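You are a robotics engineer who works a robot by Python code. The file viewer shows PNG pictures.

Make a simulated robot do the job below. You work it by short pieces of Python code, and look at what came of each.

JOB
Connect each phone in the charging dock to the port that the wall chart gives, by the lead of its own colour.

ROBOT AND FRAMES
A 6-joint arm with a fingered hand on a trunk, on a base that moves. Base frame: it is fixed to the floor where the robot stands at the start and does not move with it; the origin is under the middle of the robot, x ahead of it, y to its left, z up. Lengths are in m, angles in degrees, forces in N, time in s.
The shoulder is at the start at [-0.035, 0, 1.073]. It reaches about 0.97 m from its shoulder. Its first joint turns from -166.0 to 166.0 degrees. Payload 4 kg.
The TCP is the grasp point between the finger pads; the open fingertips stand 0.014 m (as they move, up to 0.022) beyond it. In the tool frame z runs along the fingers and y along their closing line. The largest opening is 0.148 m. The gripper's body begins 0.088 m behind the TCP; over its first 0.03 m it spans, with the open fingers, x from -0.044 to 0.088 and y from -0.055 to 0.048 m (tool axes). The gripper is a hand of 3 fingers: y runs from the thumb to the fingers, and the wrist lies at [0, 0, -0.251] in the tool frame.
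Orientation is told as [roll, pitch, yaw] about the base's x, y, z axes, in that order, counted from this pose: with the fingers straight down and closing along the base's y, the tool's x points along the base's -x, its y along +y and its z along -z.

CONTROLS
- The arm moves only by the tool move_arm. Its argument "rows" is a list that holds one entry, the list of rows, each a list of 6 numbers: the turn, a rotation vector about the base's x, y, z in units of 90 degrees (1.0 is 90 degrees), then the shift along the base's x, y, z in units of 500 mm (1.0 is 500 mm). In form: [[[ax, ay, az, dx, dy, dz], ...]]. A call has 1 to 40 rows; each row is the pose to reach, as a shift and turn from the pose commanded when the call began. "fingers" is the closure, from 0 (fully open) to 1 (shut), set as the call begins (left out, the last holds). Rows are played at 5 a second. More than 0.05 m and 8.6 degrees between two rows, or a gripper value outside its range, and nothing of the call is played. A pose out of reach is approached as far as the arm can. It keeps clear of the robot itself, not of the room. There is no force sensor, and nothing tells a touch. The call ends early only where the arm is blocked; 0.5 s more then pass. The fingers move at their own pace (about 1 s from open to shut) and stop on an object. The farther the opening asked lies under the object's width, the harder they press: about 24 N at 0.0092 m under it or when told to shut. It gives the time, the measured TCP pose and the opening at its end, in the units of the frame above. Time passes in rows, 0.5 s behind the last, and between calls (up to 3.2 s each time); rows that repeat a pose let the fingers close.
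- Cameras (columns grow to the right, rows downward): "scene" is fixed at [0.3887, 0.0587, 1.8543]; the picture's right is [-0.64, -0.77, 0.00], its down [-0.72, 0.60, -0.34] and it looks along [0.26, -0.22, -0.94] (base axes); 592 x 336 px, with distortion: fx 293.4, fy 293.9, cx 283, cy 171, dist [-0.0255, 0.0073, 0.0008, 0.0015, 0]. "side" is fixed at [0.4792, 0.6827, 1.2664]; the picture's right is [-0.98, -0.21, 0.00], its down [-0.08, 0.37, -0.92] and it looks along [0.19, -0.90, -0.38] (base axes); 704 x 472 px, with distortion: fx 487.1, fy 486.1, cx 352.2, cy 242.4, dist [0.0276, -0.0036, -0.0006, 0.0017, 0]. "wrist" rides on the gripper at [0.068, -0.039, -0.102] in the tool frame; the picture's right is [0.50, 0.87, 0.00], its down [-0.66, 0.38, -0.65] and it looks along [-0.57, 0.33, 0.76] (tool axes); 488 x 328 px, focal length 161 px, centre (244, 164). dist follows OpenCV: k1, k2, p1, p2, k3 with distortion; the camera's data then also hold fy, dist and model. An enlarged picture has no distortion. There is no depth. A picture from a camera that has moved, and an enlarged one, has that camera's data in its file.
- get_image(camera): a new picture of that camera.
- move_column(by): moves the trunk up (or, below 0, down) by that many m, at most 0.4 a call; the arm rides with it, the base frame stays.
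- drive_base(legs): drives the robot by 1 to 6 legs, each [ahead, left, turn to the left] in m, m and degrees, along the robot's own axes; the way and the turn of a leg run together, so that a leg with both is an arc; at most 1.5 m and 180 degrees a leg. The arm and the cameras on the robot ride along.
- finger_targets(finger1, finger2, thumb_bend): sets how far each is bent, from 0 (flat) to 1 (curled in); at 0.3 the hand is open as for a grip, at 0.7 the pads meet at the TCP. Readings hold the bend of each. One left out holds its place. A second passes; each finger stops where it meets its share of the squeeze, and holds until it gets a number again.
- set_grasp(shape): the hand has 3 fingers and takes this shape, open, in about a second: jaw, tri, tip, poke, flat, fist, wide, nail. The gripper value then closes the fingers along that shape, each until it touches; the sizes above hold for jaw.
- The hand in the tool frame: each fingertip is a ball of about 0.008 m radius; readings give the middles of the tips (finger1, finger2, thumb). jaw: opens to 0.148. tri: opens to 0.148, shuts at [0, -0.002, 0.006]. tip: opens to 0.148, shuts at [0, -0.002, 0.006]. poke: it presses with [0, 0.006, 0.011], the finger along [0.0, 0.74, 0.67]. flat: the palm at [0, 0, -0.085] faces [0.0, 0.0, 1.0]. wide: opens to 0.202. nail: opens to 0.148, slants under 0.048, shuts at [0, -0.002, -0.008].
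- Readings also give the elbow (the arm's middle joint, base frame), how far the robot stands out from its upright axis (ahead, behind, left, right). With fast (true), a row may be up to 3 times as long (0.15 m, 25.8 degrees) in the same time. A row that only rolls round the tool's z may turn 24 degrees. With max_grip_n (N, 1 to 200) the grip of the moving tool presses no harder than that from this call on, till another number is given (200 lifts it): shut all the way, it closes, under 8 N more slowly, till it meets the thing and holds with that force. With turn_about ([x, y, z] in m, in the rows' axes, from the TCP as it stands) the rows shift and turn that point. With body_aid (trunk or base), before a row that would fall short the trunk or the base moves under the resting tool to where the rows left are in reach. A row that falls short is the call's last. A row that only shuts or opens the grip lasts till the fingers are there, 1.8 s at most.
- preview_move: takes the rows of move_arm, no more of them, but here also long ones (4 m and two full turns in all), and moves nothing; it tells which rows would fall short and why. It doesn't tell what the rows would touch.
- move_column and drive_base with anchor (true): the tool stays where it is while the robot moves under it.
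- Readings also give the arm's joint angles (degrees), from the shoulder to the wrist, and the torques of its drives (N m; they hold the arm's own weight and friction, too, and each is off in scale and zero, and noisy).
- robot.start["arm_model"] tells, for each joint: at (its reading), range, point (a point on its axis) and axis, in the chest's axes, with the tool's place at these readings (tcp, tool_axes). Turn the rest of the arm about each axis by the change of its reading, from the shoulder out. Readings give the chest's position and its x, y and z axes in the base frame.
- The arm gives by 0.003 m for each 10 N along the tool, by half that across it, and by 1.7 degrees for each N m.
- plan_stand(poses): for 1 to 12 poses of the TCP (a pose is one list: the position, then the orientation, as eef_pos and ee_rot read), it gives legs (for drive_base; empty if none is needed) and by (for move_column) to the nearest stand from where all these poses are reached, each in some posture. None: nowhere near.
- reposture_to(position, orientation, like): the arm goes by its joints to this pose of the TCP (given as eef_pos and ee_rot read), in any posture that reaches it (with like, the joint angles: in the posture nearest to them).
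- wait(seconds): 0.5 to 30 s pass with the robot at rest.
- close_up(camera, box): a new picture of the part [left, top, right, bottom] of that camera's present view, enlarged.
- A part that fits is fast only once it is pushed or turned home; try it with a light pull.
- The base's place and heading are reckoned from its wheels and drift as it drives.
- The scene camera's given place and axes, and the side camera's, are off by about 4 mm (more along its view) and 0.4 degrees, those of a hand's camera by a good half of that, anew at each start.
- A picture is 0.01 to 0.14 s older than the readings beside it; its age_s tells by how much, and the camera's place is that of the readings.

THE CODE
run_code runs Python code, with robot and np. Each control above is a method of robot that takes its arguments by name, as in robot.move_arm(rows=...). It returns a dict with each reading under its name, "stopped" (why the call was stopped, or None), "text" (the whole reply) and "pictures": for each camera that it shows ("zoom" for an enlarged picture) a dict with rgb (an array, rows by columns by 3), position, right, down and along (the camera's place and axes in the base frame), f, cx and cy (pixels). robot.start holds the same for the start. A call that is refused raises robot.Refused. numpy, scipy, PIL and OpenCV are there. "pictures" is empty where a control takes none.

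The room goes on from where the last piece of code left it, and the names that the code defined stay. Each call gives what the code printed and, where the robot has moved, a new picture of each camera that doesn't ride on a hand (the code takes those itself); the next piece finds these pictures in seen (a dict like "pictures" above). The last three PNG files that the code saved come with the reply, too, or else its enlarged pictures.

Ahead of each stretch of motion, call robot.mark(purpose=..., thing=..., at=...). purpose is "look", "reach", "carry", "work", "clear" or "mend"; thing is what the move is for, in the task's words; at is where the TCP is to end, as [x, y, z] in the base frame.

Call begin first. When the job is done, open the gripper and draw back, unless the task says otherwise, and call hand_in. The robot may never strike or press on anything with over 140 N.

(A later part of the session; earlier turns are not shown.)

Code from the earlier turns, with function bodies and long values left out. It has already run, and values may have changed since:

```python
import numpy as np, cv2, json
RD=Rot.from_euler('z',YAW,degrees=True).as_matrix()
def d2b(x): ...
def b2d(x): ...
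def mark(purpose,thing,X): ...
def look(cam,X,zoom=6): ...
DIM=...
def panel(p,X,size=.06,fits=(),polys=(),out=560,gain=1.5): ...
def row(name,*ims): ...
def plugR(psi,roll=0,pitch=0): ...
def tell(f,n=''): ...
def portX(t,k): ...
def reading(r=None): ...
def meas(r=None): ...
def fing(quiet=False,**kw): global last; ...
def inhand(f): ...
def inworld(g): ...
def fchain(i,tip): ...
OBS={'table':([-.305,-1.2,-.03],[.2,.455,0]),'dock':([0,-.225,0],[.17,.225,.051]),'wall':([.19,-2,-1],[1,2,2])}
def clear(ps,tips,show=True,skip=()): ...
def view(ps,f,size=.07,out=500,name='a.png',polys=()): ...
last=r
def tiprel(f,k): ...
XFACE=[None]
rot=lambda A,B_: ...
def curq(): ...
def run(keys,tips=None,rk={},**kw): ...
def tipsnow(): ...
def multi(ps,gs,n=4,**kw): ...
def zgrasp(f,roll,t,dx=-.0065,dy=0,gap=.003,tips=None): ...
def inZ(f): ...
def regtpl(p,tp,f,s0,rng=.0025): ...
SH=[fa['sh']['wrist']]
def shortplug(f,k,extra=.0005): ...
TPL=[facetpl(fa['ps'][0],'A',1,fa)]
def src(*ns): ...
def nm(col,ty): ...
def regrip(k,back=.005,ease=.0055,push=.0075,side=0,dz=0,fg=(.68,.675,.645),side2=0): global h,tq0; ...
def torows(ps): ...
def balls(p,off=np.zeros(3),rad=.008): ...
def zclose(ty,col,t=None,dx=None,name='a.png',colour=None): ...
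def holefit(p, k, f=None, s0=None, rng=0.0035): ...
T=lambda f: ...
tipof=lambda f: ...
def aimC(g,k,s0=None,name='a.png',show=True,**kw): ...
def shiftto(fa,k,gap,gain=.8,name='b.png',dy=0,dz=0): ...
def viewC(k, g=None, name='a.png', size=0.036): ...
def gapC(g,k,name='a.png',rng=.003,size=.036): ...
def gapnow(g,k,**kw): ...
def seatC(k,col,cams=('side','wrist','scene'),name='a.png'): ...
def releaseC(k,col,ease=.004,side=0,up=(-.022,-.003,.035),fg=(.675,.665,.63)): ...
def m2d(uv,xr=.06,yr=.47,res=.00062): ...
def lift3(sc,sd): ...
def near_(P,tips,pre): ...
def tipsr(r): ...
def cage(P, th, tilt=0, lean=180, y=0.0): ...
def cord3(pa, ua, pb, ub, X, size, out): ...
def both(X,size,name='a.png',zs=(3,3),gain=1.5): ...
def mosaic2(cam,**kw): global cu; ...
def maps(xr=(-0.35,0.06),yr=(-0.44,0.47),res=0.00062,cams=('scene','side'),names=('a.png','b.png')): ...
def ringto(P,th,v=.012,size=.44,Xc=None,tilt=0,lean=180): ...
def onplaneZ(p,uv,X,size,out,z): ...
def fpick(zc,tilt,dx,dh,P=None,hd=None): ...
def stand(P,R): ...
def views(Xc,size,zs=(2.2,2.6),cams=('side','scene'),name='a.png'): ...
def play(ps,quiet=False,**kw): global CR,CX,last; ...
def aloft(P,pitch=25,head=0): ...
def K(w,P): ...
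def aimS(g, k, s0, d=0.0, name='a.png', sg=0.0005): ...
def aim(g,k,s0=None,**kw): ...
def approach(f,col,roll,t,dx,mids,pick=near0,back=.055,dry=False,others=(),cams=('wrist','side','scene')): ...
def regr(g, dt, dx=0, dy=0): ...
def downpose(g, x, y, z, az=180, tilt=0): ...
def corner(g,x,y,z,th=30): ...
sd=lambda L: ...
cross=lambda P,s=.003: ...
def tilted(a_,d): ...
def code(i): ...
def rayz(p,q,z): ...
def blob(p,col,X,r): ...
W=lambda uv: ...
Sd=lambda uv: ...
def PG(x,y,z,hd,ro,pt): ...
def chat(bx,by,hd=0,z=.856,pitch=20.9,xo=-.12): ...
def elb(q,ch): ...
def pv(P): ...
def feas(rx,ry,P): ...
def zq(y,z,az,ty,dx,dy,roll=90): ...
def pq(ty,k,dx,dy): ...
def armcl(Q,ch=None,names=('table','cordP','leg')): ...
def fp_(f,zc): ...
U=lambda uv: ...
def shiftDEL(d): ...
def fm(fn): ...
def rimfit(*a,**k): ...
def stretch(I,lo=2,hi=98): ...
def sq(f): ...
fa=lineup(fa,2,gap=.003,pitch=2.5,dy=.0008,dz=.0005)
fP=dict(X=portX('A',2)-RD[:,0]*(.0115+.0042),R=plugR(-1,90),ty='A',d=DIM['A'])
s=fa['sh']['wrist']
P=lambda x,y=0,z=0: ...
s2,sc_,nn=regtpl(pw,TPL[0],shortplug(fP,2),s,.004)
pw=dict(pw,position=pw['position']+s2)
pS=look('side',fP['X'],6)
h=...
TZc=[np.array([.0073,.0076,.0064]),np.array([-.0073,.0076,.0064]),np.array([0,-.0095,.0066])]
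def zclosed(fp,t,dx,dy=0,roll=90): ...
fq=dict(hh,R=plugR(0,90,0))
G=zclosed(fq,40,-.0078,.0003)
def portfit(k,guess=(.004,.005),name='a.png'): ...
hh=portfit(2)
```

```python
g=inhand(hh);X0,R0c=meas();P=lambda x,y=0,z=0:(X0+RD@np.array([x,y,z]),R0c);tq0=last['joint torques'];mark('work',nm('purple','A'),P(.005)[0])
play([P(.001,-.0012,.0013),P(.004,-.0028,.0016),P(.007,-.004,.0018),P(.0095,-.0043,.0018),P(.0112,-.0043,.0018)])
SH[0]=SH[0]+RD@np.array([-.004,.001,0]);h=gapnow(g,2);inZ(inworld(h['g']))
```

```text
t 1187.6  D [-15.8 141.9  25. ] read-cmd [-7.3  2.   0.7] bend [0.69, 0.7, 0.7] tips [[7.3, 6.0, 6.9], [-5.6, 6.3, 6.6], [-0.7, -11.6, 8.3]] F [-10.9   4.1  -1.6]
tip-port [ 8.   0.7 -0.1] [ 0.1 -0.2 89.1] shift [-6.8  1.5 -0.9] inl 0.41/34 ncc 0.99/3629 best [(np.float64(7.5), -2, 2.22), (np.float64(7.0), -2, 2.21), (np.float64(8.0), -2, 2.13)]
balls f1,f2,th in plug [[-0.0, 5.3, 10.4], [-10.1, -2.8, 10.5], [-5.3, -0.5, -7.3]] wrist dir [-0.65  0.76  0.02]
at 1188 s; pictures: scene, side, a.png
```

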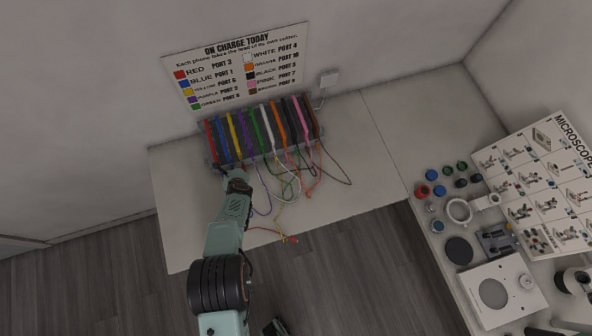

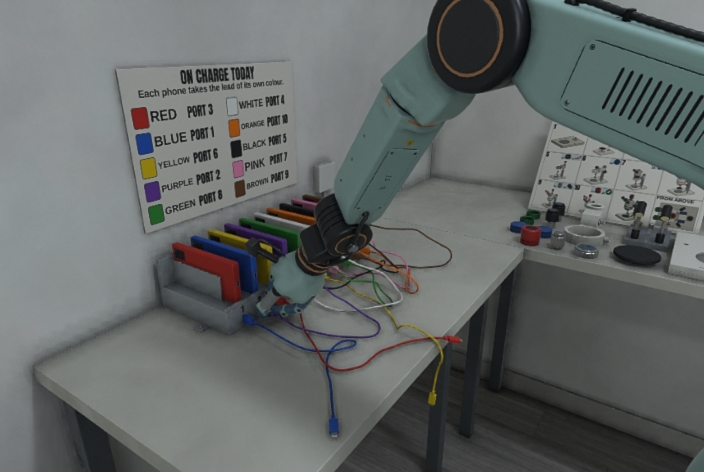

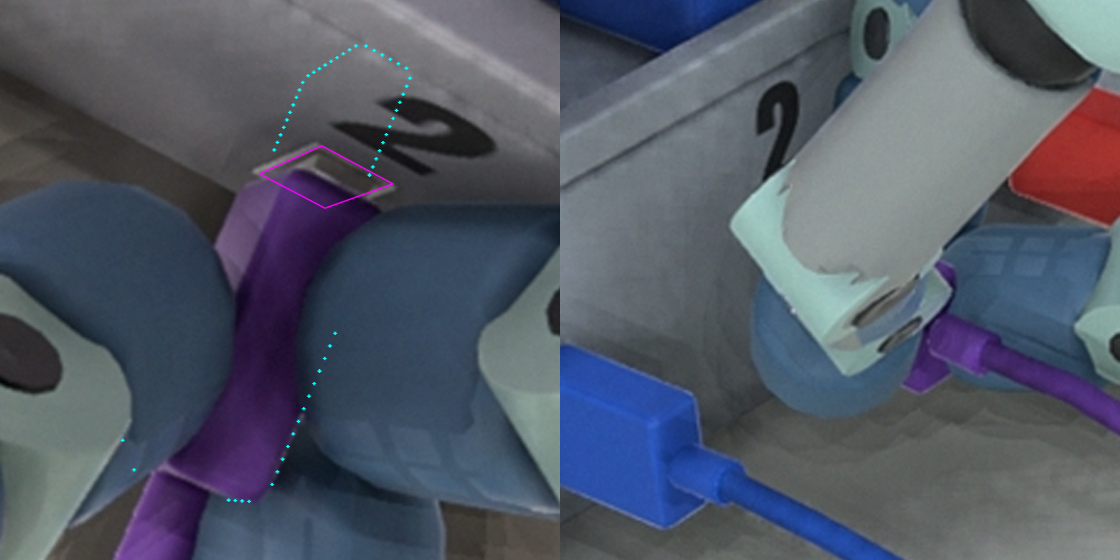

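```python
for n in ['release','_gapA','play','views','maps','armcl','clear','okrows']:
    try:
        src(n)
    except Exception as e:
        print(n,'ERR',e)
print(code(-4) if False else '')
views(portX('A',2),.08)
```

```text
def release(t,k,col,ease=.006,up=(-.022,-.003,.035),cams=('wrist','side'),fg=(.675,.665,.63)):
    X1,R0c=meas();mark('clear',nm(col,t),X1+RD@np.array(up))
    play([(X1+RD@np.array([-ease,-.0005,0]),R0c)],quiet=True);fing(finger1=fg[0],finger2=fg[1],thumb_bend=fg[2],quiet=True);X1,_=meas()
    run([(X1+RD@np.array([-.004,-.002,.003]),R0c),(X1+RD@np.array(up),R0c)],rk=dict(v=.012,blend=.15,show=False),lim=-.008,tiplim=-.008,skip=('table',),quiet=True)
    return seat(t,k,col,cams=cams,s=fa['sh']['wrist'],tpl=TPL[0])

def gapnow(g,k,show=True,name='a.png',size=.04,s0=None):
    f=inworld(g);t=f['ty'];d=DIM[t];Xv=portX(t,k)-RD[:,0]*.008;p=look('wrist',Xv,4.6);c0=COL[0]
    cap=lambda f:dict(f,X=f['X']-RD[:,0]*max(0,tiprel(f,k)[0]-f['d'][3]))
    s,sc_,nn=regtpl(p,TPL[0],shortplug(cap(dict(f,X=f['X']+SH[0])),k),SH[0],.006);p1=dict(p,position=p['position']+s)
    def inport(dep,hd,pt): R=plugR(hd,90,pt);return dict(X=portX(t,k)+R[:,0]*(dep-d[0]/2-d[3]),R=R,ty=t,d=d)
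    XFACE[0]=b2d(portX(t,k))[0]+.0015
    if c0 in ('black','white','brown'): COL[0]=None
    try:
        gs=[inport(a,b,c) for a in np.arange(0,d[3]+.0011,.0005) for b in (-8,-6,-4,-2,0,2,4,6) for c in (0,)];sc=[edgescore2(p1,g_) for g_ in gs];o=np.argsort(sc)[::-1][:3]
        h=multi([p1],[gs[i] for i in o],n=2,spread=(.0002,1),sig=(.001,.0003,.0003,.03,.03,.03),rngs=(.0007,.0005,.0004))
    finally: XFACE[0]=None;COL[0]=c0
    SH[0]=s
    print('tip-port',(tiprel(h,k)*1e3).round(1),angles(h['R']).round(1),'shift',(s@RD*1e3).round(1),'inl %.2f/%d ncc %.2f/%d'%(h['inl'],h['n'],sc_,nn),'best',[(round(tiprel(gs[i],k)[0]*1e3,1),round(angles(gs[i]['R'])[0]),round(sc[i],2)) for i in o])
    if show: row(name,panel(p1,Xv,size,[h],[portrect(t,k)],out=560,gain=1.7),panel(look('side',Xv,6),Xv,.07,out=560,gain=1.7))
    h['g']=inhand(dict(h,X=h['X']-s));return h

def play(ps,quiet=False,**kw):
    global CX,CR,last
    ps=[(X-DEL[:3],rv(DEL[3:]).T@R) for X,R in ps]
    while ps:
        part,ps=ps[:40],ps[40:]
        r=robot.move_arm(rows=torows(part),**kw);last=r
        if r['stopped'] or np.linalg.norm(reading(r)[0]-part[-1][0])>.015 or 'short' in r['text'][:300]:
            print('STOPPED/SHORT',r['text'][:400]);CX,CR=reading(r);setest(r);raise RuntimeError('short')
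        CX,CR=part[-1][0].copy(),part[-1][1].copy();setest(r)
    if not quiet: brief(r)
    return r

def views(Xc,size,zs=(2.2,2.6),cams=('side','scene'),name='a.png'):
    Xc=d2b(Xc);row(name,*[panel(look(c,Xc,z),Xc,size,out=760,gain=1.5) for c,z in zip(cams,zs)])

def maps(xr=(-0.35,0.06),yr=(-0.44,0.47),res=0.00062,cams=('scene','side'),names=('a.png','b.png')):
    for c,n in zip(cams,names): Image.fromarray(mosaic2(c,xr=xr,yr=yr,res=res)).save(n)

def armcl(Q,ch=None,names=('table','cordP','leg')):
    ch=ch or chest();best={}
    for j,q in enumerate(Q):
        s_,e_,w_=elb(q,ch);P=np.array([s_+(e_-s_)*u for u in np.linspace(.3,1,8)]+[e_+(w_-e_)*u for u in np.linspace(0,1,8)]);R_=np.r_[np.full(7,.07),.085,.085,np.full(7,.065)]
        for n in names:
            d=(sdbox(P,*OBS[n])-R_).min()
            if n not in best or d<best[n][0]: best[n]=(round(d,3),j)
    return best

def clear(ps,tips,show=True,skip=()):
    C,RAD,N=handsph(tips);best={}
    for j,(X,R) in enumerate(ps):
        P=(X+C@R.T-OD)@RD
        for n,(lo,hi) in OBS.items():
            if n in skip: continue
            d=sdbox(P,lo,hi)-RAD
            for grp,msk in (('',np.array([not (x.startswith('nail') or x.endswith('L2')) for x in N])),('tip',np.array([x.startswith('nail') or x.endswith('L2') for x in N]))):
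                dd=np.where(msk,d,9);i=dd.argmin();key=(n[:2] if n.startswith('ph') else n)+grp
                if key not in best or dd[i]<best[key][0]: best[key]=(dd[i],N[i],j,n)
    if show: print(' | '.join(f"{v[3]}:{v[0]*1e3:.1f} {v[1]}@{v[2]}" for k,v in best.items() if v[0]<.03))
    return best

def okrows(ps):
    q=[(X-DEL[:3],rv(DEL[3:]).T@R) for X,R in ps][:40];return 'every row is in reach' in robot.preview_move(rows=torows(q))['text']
at 1188 s; pictures: a.png
```

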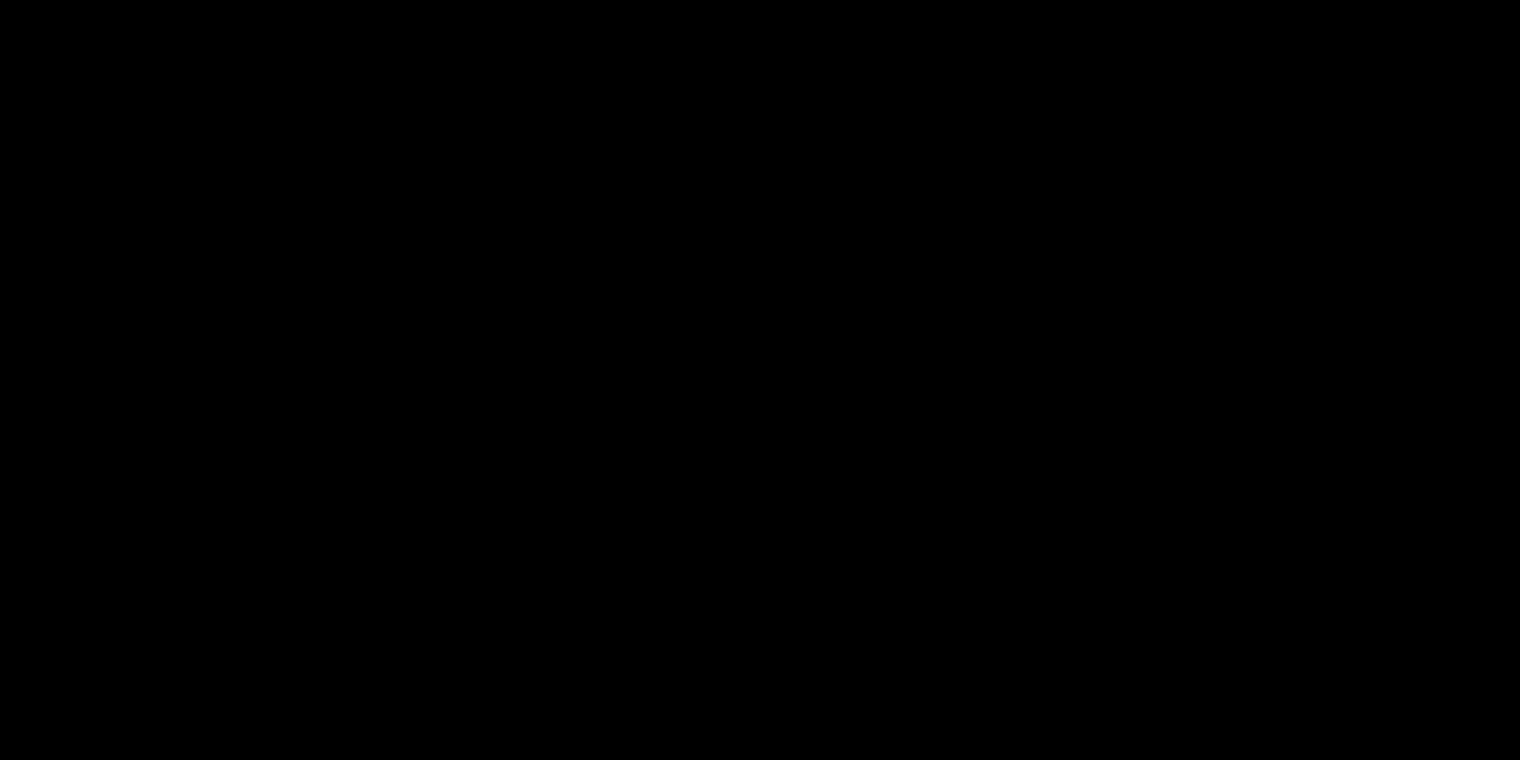

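```python
Xv=portX('A',2)-RD[:,0]*.008
row('a.png',panel(look('wrist',Xv,4.6),Xv,.05,out=700,gain=1.7),panel(look('side',Xv,6),Xv,.09,out=700,gain=1.7))
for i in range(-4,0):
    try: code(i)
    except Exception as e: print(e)
print(b2d(meas()[0]), curq().round(1))
clear([reading(last)[:2]] if False else [meas()],curtips() if 'curtips' in globals() else TZc)
```

```text
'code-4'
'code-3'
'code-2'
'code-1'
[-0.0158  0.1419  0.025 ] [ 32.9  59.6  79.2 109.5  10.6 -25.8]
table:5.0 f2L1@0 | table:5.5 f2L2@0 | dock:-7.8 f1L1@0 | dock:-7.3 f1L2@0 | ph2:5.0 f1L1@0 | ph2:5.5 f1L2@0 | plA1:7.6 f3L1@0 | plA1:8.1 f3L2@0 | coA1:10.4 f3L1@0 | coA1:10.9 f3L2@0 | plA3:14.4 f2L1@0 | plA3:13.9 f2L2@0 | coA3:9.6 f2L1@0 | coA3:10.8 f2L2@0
at 1188 s; pictures: a.png
```

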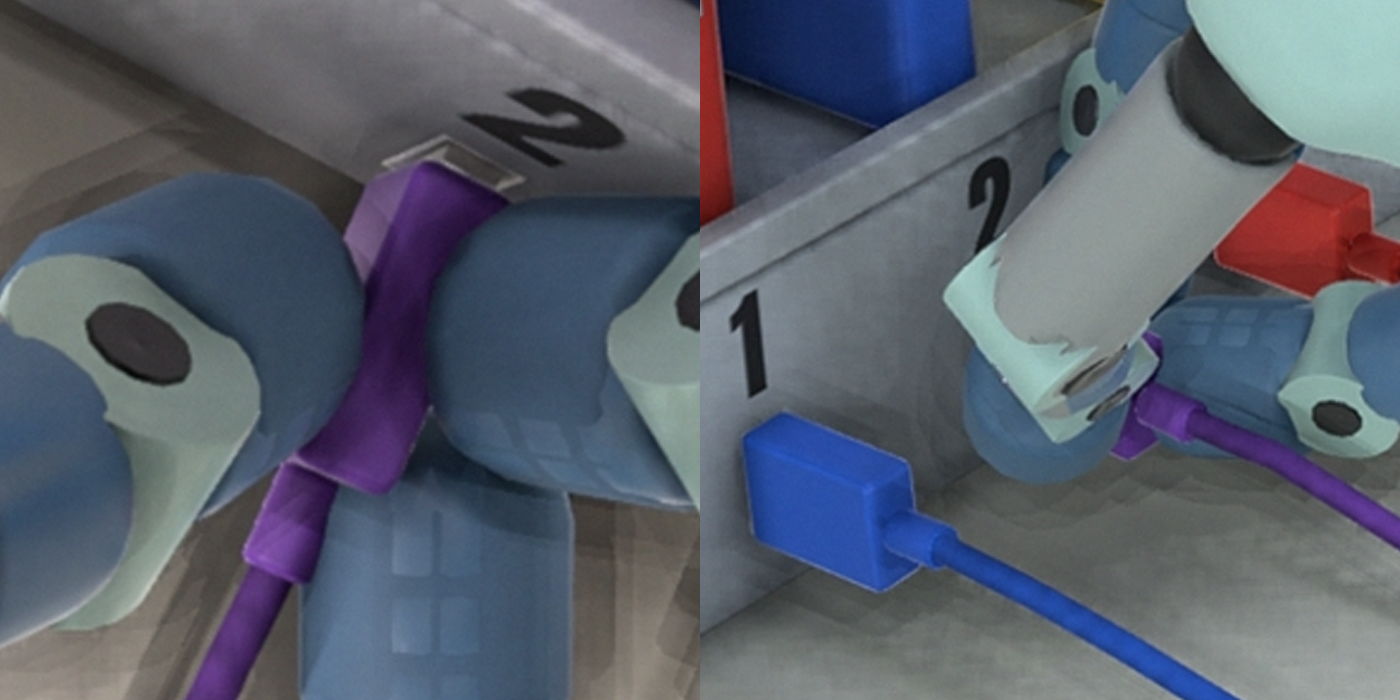

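```python
import linecache
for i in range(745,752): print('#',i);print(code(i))
print(tipsnow());clear([meas()],tipsnow())
```

```text
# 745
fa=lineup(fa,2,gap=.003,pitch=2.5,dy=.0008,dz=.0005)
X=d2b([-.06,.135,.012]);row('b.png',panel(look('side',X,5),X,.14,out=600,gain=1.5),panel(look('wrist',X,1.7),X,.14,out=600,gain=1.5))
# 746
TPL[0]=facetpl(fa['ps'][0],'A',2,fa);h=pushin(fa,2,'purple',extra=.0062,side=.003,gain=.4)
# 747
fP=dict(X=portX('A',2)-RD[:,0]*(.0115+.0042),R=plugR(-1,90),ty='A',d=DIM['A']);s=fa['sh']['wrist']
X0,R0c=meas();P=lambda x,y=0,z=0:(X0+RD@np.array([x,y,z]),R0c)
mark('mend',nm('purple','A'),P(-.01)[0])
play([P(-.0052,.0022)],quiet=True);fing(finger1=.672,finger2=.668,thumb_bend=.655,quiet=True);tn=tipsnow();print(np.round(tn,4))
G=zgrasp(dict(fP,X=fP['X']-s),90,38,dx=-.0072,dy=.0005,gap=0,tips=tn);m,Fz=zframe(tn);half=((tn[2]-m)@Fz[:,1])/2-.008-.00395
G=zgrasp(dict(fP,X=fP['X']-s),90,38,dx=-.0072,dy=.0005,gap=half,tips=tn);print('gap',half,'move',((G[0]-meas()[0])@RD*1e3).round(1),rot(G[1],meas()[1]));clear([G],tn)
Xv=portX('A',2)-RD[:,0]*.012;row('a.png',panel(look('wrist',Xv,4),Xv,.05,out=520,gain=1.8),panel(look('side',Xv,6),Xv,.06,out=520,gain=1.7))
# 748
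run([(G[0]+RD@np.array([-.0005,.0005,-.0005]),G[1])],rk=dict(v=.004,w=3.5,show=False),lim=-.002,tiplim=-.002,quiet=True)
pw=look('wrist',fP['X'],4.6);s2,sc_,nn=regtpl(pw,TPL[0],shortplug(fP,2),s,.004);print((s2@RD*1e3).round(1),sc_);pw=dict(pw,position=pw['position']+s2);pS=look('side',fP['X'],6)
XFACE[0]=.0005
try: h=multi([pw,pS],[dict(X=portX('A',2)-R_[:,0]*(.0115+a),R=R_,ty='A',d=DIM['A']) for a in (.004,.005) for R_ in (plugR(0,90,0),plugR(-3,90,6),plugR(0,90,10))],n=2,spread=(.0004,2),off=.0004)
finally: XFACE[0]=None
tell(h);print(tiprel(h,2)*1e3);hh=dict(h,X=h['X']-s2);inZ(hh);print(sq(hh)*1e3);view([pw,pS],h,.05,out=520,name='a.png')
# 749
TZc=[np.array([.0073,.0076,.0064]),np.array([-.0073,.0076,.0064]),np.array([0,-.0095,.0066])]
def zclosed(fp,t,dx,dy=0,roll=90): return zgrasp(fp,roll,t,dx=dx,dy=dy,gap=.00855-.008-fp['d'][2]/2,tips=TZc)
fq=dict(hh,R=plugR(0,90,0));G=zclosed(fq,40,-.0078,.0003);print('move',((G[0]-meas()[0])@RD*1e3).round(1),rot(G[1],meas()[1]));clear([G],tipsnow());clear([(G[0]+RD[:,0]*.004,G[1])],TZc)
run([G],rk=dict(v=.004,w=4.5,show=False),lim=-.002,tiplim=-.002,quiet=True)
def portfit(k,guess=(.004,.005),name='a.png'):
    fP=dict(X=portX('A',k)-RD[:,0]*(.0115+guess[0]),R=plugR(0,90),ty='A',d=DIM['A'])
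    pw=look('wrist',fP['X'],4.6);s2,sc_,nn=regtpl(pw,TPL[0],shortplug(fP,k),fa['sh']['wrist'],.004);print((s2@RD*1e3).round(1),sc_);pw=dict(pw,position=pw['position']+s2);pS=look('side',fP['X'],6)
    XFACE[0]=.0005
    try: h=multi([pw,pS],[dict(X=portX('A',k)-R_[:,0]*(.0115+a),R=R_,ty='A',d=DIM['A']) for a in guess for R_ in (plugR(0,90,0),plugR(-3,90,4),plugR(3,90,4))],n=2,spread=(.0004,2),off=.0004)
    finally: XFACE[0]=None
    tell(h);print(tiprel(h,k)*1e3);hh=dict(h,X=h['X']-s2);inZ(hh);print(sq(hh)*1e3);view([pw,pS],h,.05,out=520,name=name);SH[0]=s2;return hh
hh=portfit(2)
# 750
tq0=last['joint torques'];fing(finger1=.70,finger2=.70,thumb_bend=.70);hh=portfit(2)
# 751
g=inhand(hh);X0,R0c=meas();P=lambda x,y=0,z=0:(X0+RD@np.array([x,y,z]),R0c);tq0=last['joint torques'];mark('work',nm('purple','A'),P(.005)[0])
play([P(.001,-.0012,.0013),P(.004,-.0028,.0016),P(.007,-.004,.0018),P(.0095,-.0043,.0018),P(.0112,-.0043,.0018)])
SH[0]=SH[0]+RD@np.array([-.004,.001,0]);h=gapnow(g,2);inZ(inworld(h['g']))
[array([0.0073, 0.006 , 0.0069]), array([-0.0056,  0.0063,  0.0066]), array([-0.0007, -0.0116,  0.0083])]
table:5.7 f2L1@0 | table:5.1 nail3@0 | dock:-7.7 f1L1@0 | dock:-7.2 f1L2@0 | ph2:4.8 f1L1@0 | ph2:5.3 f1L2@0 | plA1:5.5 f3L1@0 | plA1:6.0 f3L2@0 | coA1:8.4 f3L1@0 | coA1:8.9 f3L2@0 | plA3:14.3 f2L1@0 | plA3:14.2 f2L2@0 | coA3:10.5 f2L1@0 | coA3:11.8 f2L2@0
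at 1188 s; pictures: none, as the robot has not moved
```

```python
print(SH[0]@RD*1e3, OBS['dock'])
X0,R0c=meas();J=fchain(0,tipsnow()[0]);print([ (b2d(X0+SH[0]+R0c@j)*1e3).round(1) for j in J])
Xk=X0+SH[0]+R0c@J[2]
row('a.png',panel(look('wrist',Xk,3),Xk,.06,out=520,gain=1.7),panel(look('side',Xk,6),Xk,.06,out=520,gain=1.7),panel(look('scene',Xk,6),Xk,.12,out=520,gain=1.7))
```

```text
[-6.7748  1.5217 -0.9057] ([0, -0.225, 0], [0.17, 0.225, 0.051])
[array([-53.2, 123.9, 110.4]), array([-27.7, 127.2,  72.5]), array([ -9. , 130.3,  43.1]), array([-12.5, 137.5,  23.4])]
at 1188 s; pictures: a.png
```

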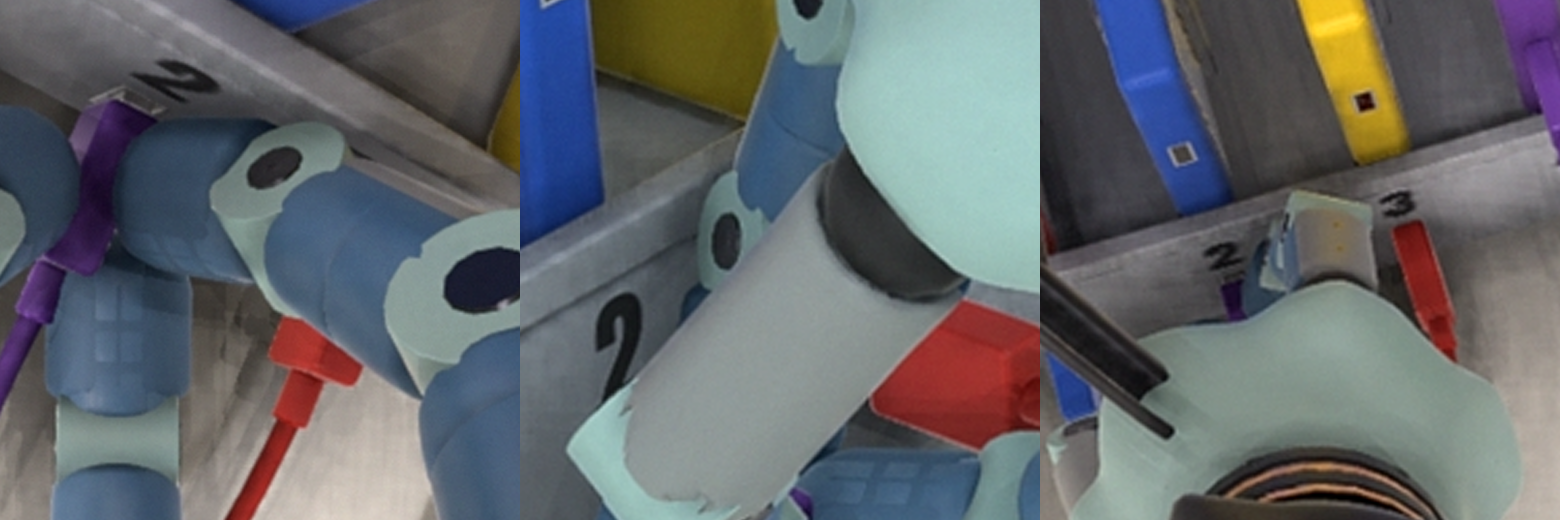

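```python
X0,R0c=meas();P=lambda x,y=0,z=0:(X0+RD@np.array([x,y,z]),R0c)
mark('mend',nm('purple','A'),P(-.011)[0])
play([P(-.0068,.0020,-.0006)],quiet=True);fing(finger1=.672,finger2=.668,thumb_bend=.655,quiet=True);print(np.round(tipsnow(),4))
hh=portfit(2,guess=(.0005,.0015,.0025))
```

```text
[[ 0.0089  0.0044  0.0067]
 [-0.0109  0.0094  0.0054]
 [-0.0003 -0.0216  0.0064]]
[-0.6 -1.6  0.3] 0.9833472
 pos mm [-11.4 147.2  17.1] head,pitch,roll [-1.9  3.4 86.8] sd [0.13 0.57 0.15 0.91 0.47 1.24] inl 0.82/61
[ 9.0647 -0.5883  0.3665]
balls f1,f2,th in plug [[0.1, 7.5, 9.7], [-16.3, -3.6, 14.6], [-8.5, 4.0, -16.3]] wrist dir [-0.6   0.8   0.08]
[-8.284   2.9889 -2.0796]
at 1190 s; pictures: scene, side, a.png
```

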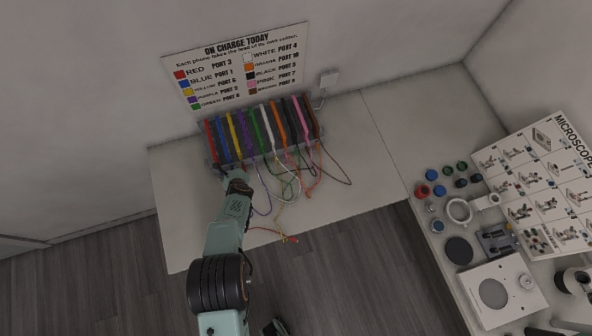

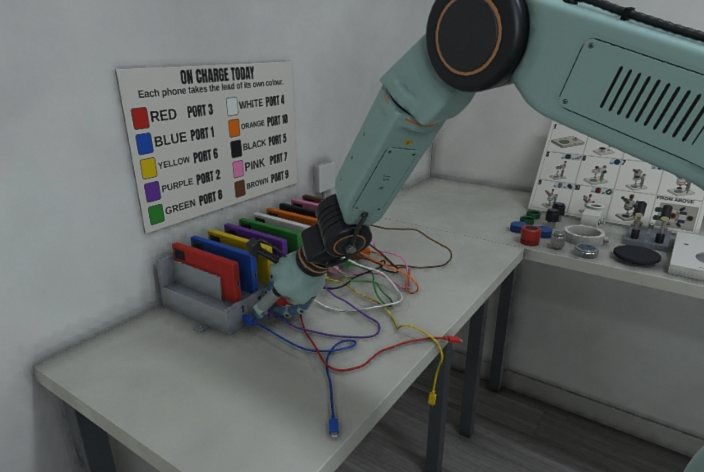

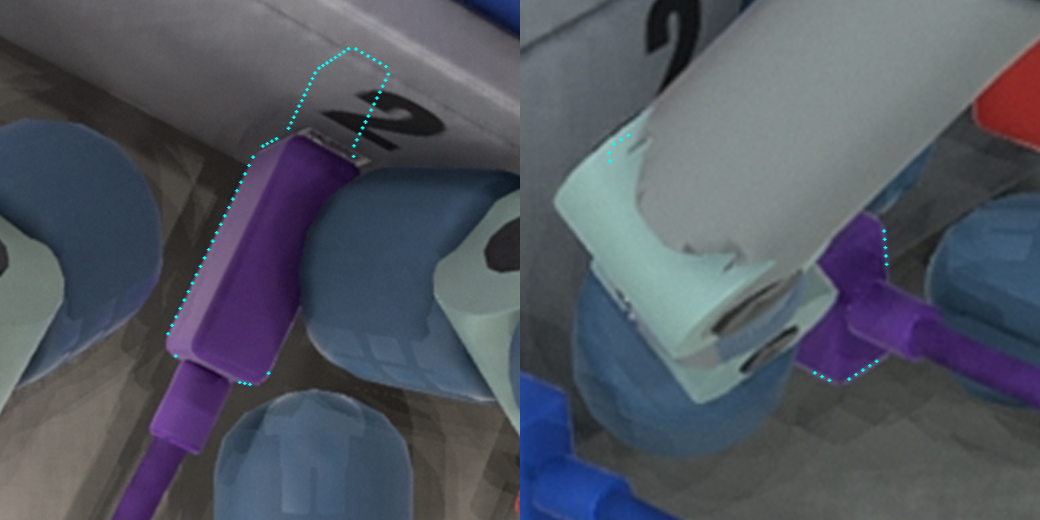

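```python
fq=dict(hh,R=plugR(0,90,0));G=zclosed(fq,43,-.0088,.0003);X0,R0c=meas();print('move',((G[0]-X0)@RD*1e3).round(1),rot(G[1],R0c));clear([G],tipsnow());clear([(G[0]+RD[:,0]*.001+SH[0],G[1])],TZc)
run([(X0+RD@np.array([-.001,-.0018,0]),R0c),G],rk=dict(v=.004,w=4.5,show=False),lim=-.004,tiplim=-.004,quiet=True);print(np.round(tipsnow(),4))
hh=portfit(2,guess=(.0005,.0015,.0025))
```

```text
move [-1.4  3.9 -2.4] 2.999999999999992
table:-0.6 f2L1@0 | table:-0.1 f2L2@0 | dock:1.3 f1L1@0 | dock:1.8 f1L2@0 | ph2:8.8 f1L1@0 | ph2:9.3 f1L2@0 | plA1:-3.0 f3L1@0 | plA1:-3.2 f3L2@0 | coA1:-2.9 f3L1@0 | coA1:-2.5 f3L2@0 | plA3:20.1 f1L1@0 | plA3:20.6 f1L2@0 | coA3:12.2 f2L1@0 | coA3:15.2 f2L2@0
table:1.1 f2L1@0 | table:1.6 f2L2@0 | dock:1.0 f1L1@0 | dock:1.5 f1L2@0 | ph2:9.1 f1L1@0 | ph2:9.6 f1L2@0 | plA1:3.8 f3L1@0 | plA1:4.3 f3L2@0 | coA1:5.0 f3L1@0 | coA1:5.5 f3L2@0 | plA3:19.1 f1L1@0 | plA3:18.7 f1L2@0 | coA3:13.2 f2L1@0 | coA3:15.3 f2L2@0
table:-0.6 f2L1@3 | table:-0.1 f2L2@3 | dock:-0.6 f1L1@0 | dock:-0.1 f1L2@0 | ph2:8.8 f1L1@3 | ph2:9.3 f1L2@3 | plA1:-3.0 f3L1@3 | plA1:-3.2 f3L2@3 | coA1:-2.9 f3L1@3 | coA1:-2.5 f3L2@3 | plA3:17.3 f1L1@0 | plA3:16.8 f2L2@0 | coA3:7.5 f2L1@0 | coA3:10.0 f2L2@0
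[[ 0.0093  0.0054  0.0087]
 [-0.0109  0.0094  0.0054]
 [-0.0002 -0.0204  0.008 ]]
[-0.1 -3.   0.9] 0.9881487
 pos mm [-12.5 148.5  16.9] head,pitch,roll [-8.3 -4.7 87.4] sd [0.51 0.68 0.15 0.7  0.66 3.36] inl 0.63/59
[ 7.7528 -1.5484 -2.7889]
balls f1,f2,th in plug [[1.9, 5.6, 9.0], [-13.3, -7.3, 14.9], [-8.8, 0.1, -15.7]] wrist dir [-0.73  0.67  0.14]
[-7.2765 -0.3766 -1.8818]
at 1191 s; pictures: scene, side, a.png
```

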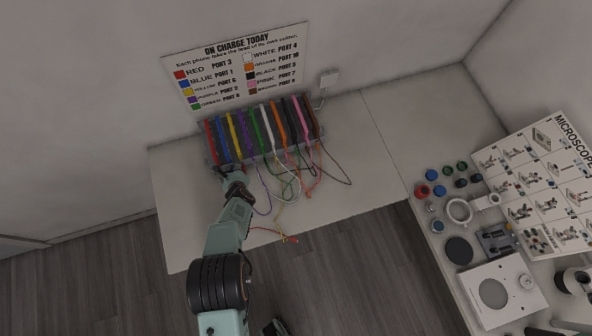

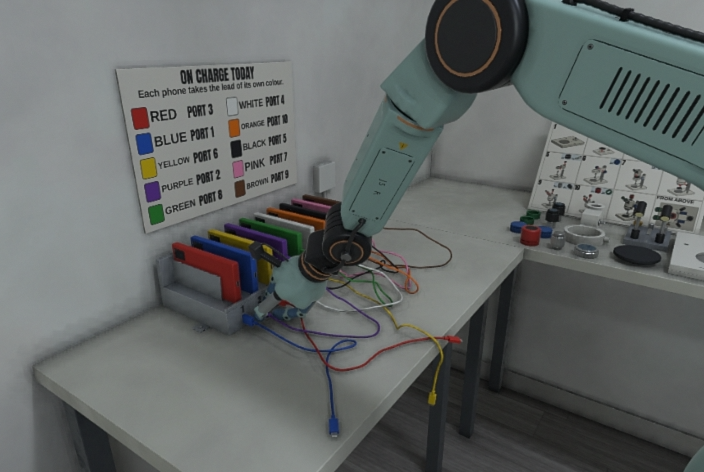

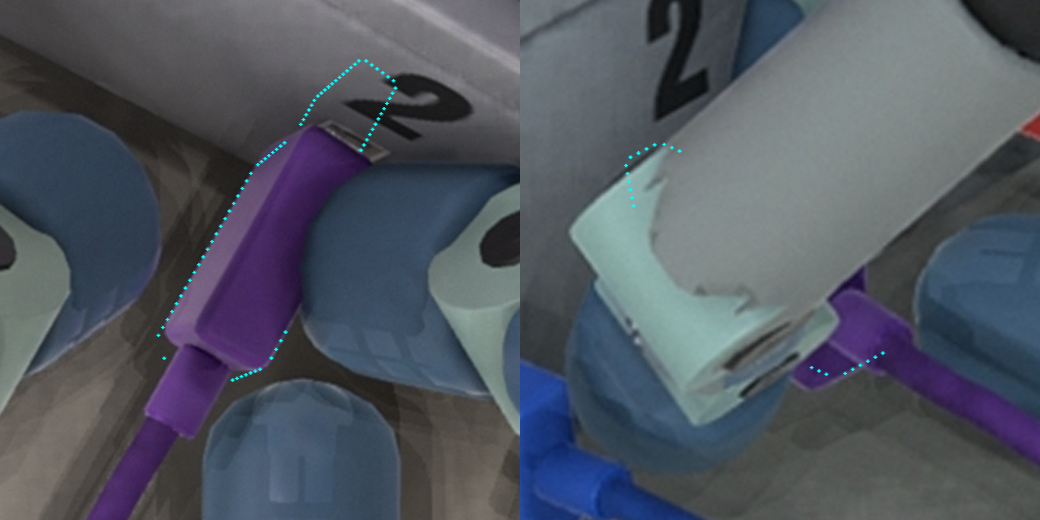

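```python
print(fa['sh']['wrist']@RD*1e3)
fing(finger1=.668,finger2=.672,thumb_bend=.68);hh=portfit(2,guess=(.0005,.0015,.0025))
X=d2b([-.015,.17,.02]);row('b.png',panel(look('side',X,6),X,.09,out=600,gain=1.6),panel(look('wrist',X,2.2),X,.09,out=600,gain=1.6))
```

```text
[-0.305   0.9835 -0.2972]
t 1192.5  D [-24.  147.8  21.9] read-cmd [-0.9 -2.3  0.2] bend [0.65, 0.67, 0.69] tips [[12.2, 7.5, 9.2], [-13.0, 5.7, 6.0], [0.3, -11.0, 7.7]] F [ 1.  -3.5  1.9]
[-1.3 -2.8  0.5] 0.9788911
 pos mm [-11.5 146.4  17.6] head,pitch,roll [ 0.5 -0.  85.6] sd [0.17 0.97 0.21 0.91 0.63 2.37] inl 0.88/32
[ 8.9948 -0.5237 -0.4105]
balls f1,f2,th in plug [[1.4, 5.6, 9.4], [-19.2, -9.0, 6.3], [-8.3, 0.2, -9.7]] wrist dir [-0.68  0.73  0.06]
[-8.6268 -0.7697 -0.9285]
at 1193 s; pictures: scene, side, a.png, b.png
```

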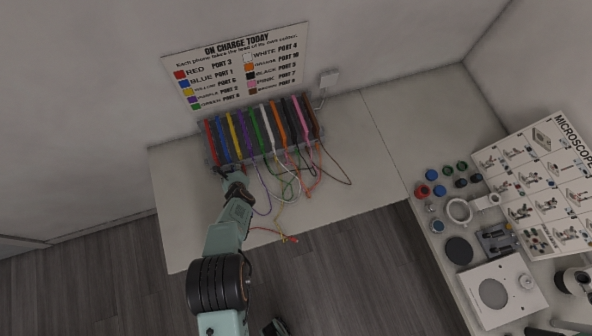

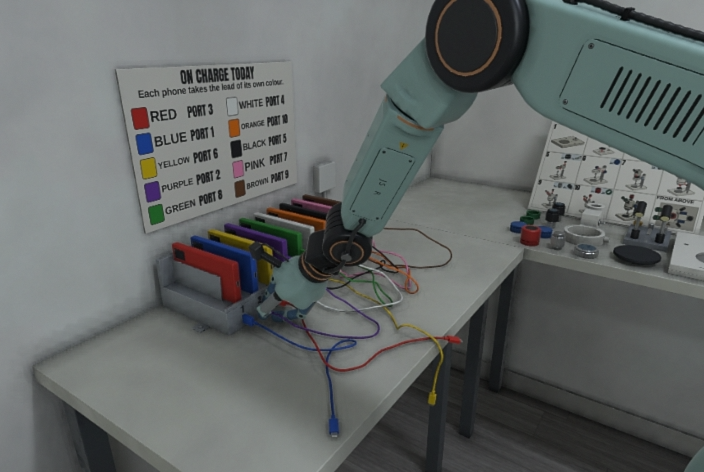

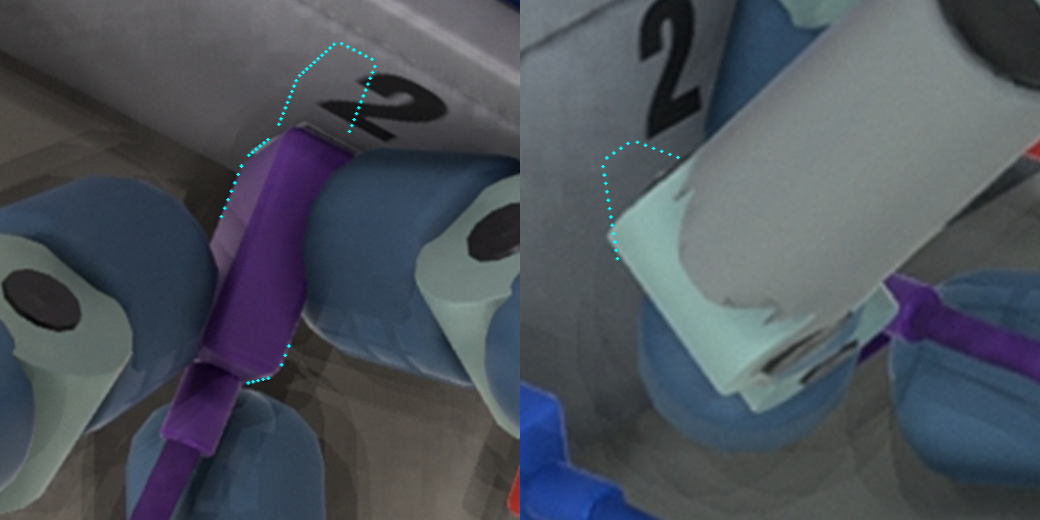

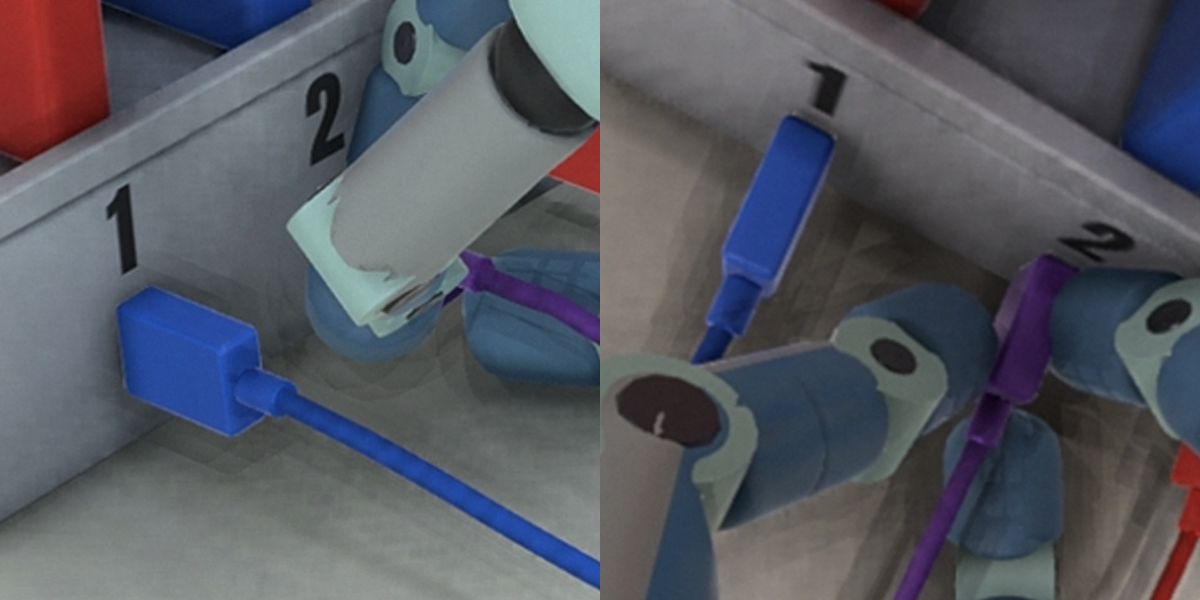

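```python
X0,R0c=meas();P=lambda x,y=0,z=0:(X0+RD@np.array([x,y,z]),R0c)
play([P(-.0003,-.003,.0017)]);fing(finger1=.70,finger2=.70,thumb_bend=.70);hh=portfit(2,guess=(0,.0005,.0015))
clear([(meas()[0]+SH[0],meas()[1])],tipsnow())
```

```text
t 1193.3  D [-24.3 144.8  23.6] read-cmd [-0.3 -0.3  0.1] bend [0.65, 0.67, 0.69] tips [[11.9, 6.8, 9.8], [-13.5, 5.3, 6.7], [-0.3, -12.0, 7.3]] F [ 2.5 -1.  -1.4]
t 1194.2  D [-24.3 144.8  23.6] read-cmd [-2.8  1.3 -1.9] bend [0.65, 0.67, 0.69] tips [[12.8, 10.7, 7.5], [-7.9, 8.4, 8.1], [-0.2, -7.6, 5.0]] F [ 0.5 -0.6 -4.9]
[-3.1  0.9 -1.4] 0.97030187
 pos mm [-12.  146.7  16.9] head,pitch,roll [-0.8  6.6 85.1] sd [2.   1.61 0.61 7.18 1.97 5.36] inl 0.47/17
[ 8.4077 -0.6813  1.2515]
balls f1,f2,th in plug [[0.2, 7.5, 12.3], [-16.2, -5.0, 9.2], [-12.1, 3.6, -6.2]] wrist dir [-0.59  0.8   0.09]
[-10.0718   2.4269   2.2849]
table:-0.5 f2L1@0 | table:-0.0 f2L2@0 | dock:0.9 f1L1@0 | dock:1.4 f1L2@0 | ph2:10.6 f1L1@0 | ph2:11.1 f1L2@0 | plA1:7.9 f3L1@0 | plA1:8.4 f3L2@0 | coA1:7.2 f3L1@0 | coA1:7.7 f3L2@0 | plA3:18.5 f1L1@0 | plA3:16.4 f1L2@0 | coA3:12.6 f2L1@0 | coA3:14.6 f2L2@0
at 1194 s; pictures: scene, side, a.png
```

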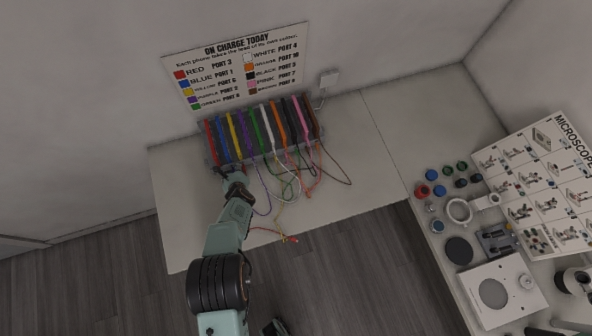

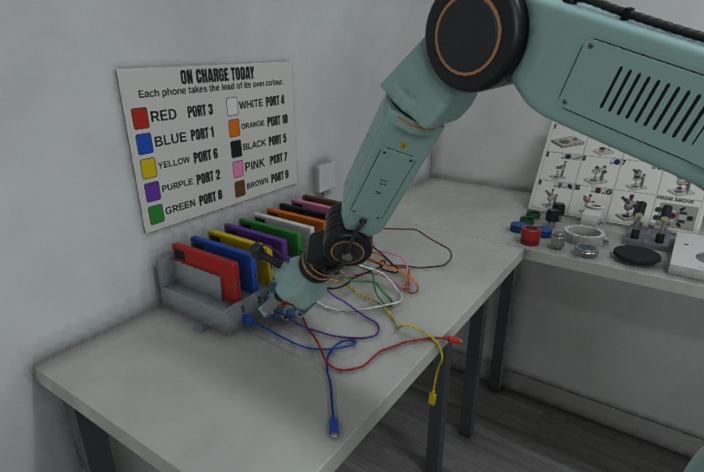

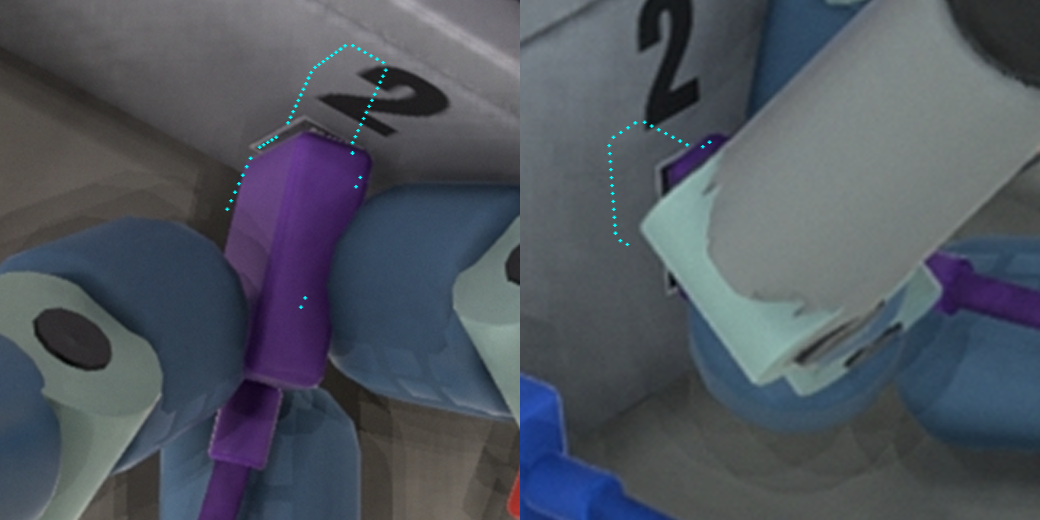

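```python
X0,R0c=meas();P=lambda x,y=0,z=0:(X0+RD@np.array([x,y,z]),R0c);mark('work',nm('purple','A'),P(.002)[0])
play([P(.0015,.0012,-.0008),P(.004,.002,-.0012),P(.006,.002,-.0012)]);hh=portfit(2,guess=(0,.0005,.0015))
clear([(meas()[0]+SH[0],meas()[1])],tipsnow())
```

```text
t 1195.3  D [-18.3 146.8  22.4] read-cmd [-6.  -1.4  0.1] bend [0.68, 0.67, 0.7] tips [[9.8, 9.0, 5.8], [-10.3, 5.8, 8.4], [0.5, -12.3, 8.7]] F [-6.7 -3.2 -4.7]
[-1.  -3.4  0.7] 0.15879616
 pos mm [-12.9 147.7  20.2] head,pitch,roll [ 3.4  3.8 91.1] sd [0.29 0.63 0.28 1.15 1.27 2.75] inl 0.44/55
[7.541  1.8068 3.6053]
balls f1,f2,th in plug [[4.3, 5.2, 13.4], [-9.5, -9.6, 9.7], [0.0, -3.2, -8.0]] wrist dir [-0.63  0.77 -0.04]
[-1.2957 -2.715   1.7443]
table:-0.3 f2L1@0 | table:0.2 f2L2@0 | dock:-4.4 f1L1@0 | dock:-3.9 f1L2@0 | ph2:7.0 f1L1@0 | ph2:7.5 f1L2@0 | plA1:3.0 f3L1@0 | plA1:3.5 f3L2@0 | coA1:5.1 f3L1@0 | coA1:5.6 f3L2@0 | plA3:16.7 f2L1@0 | plA3:15.8 f1L2@0 | coA3:9.8 f2L1@0 | coA3:12.0 f2L2@0
at 1195 s; pictures: scene, side, a.png
```

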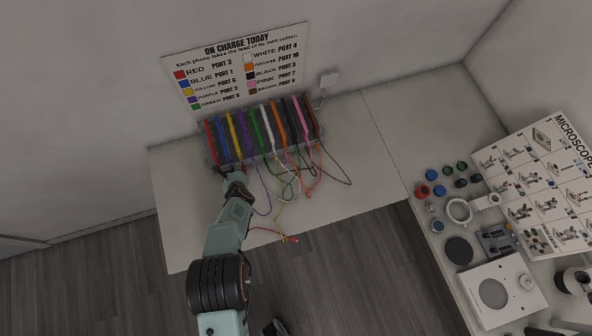

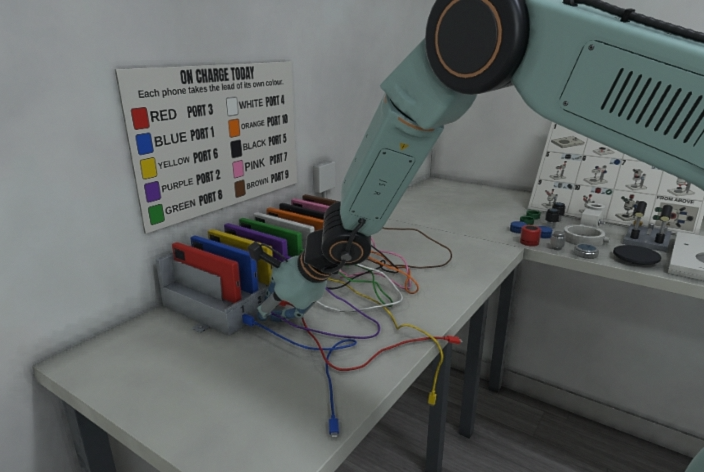

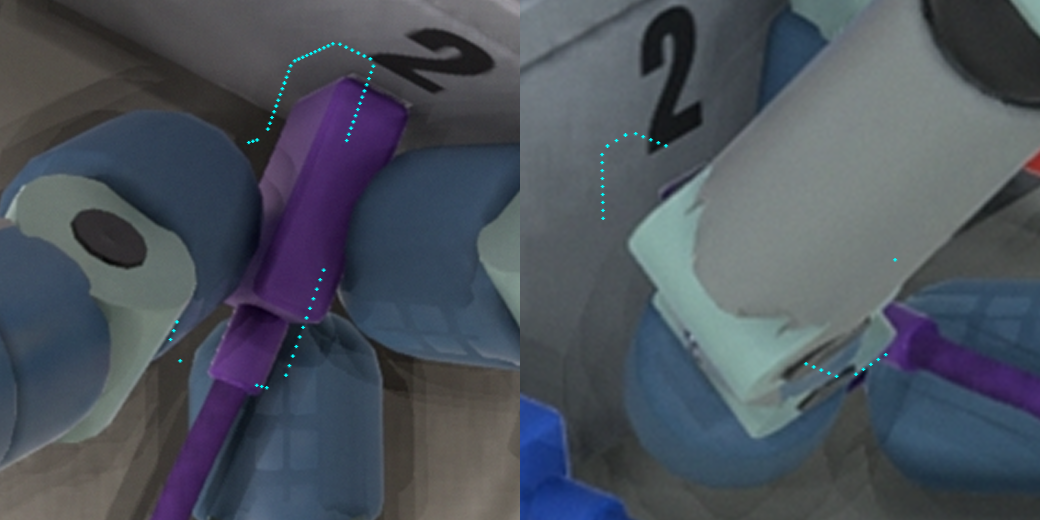

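```python
X0,R0c=meas();P=lambda x,y=0,z=0:(X0+RD@np.array([x,y,z]),R0c)
play([P(.0022,-.0005,0)]);SH[0]=RD@np.array([-.008,-.001,0]);h=gapnow(g,2);inZ(inworld(h['g']))
```

```text
t 1196.0  D [-16.1 146.3  22.4] read-cmd [-3.2  0.6 -1. ] bend [0.69, 0.69, 0.7] tips [[8.5, 10.0, 3.9], [-4.4, 9.4, 7.4], [-0.1, -10.8, 7.9]] F [-1.7 -0.2 -3.5]
tip-port [ 9.9 -0.1 -0. ] [-1.5 -0.3 89.3] shift [-3.8  0.7  0.8] inl 0.67/30 ncc 0.88/3420 best [(np.float64(10.0), -2, 2.65), (np.float64(10.0), -4, 2.61), (np.float64(9.5), -4, 2.54)]
balls f1,f2,th in plug [[-0.2, 7.9, 10.7], [-7.2, -3.5, 10.1], [-4.4, -0.5, -10.2]] wrist dir [-0.69  0.73  0.04]
at 1196 s; pictures: scene, side, a.png
```

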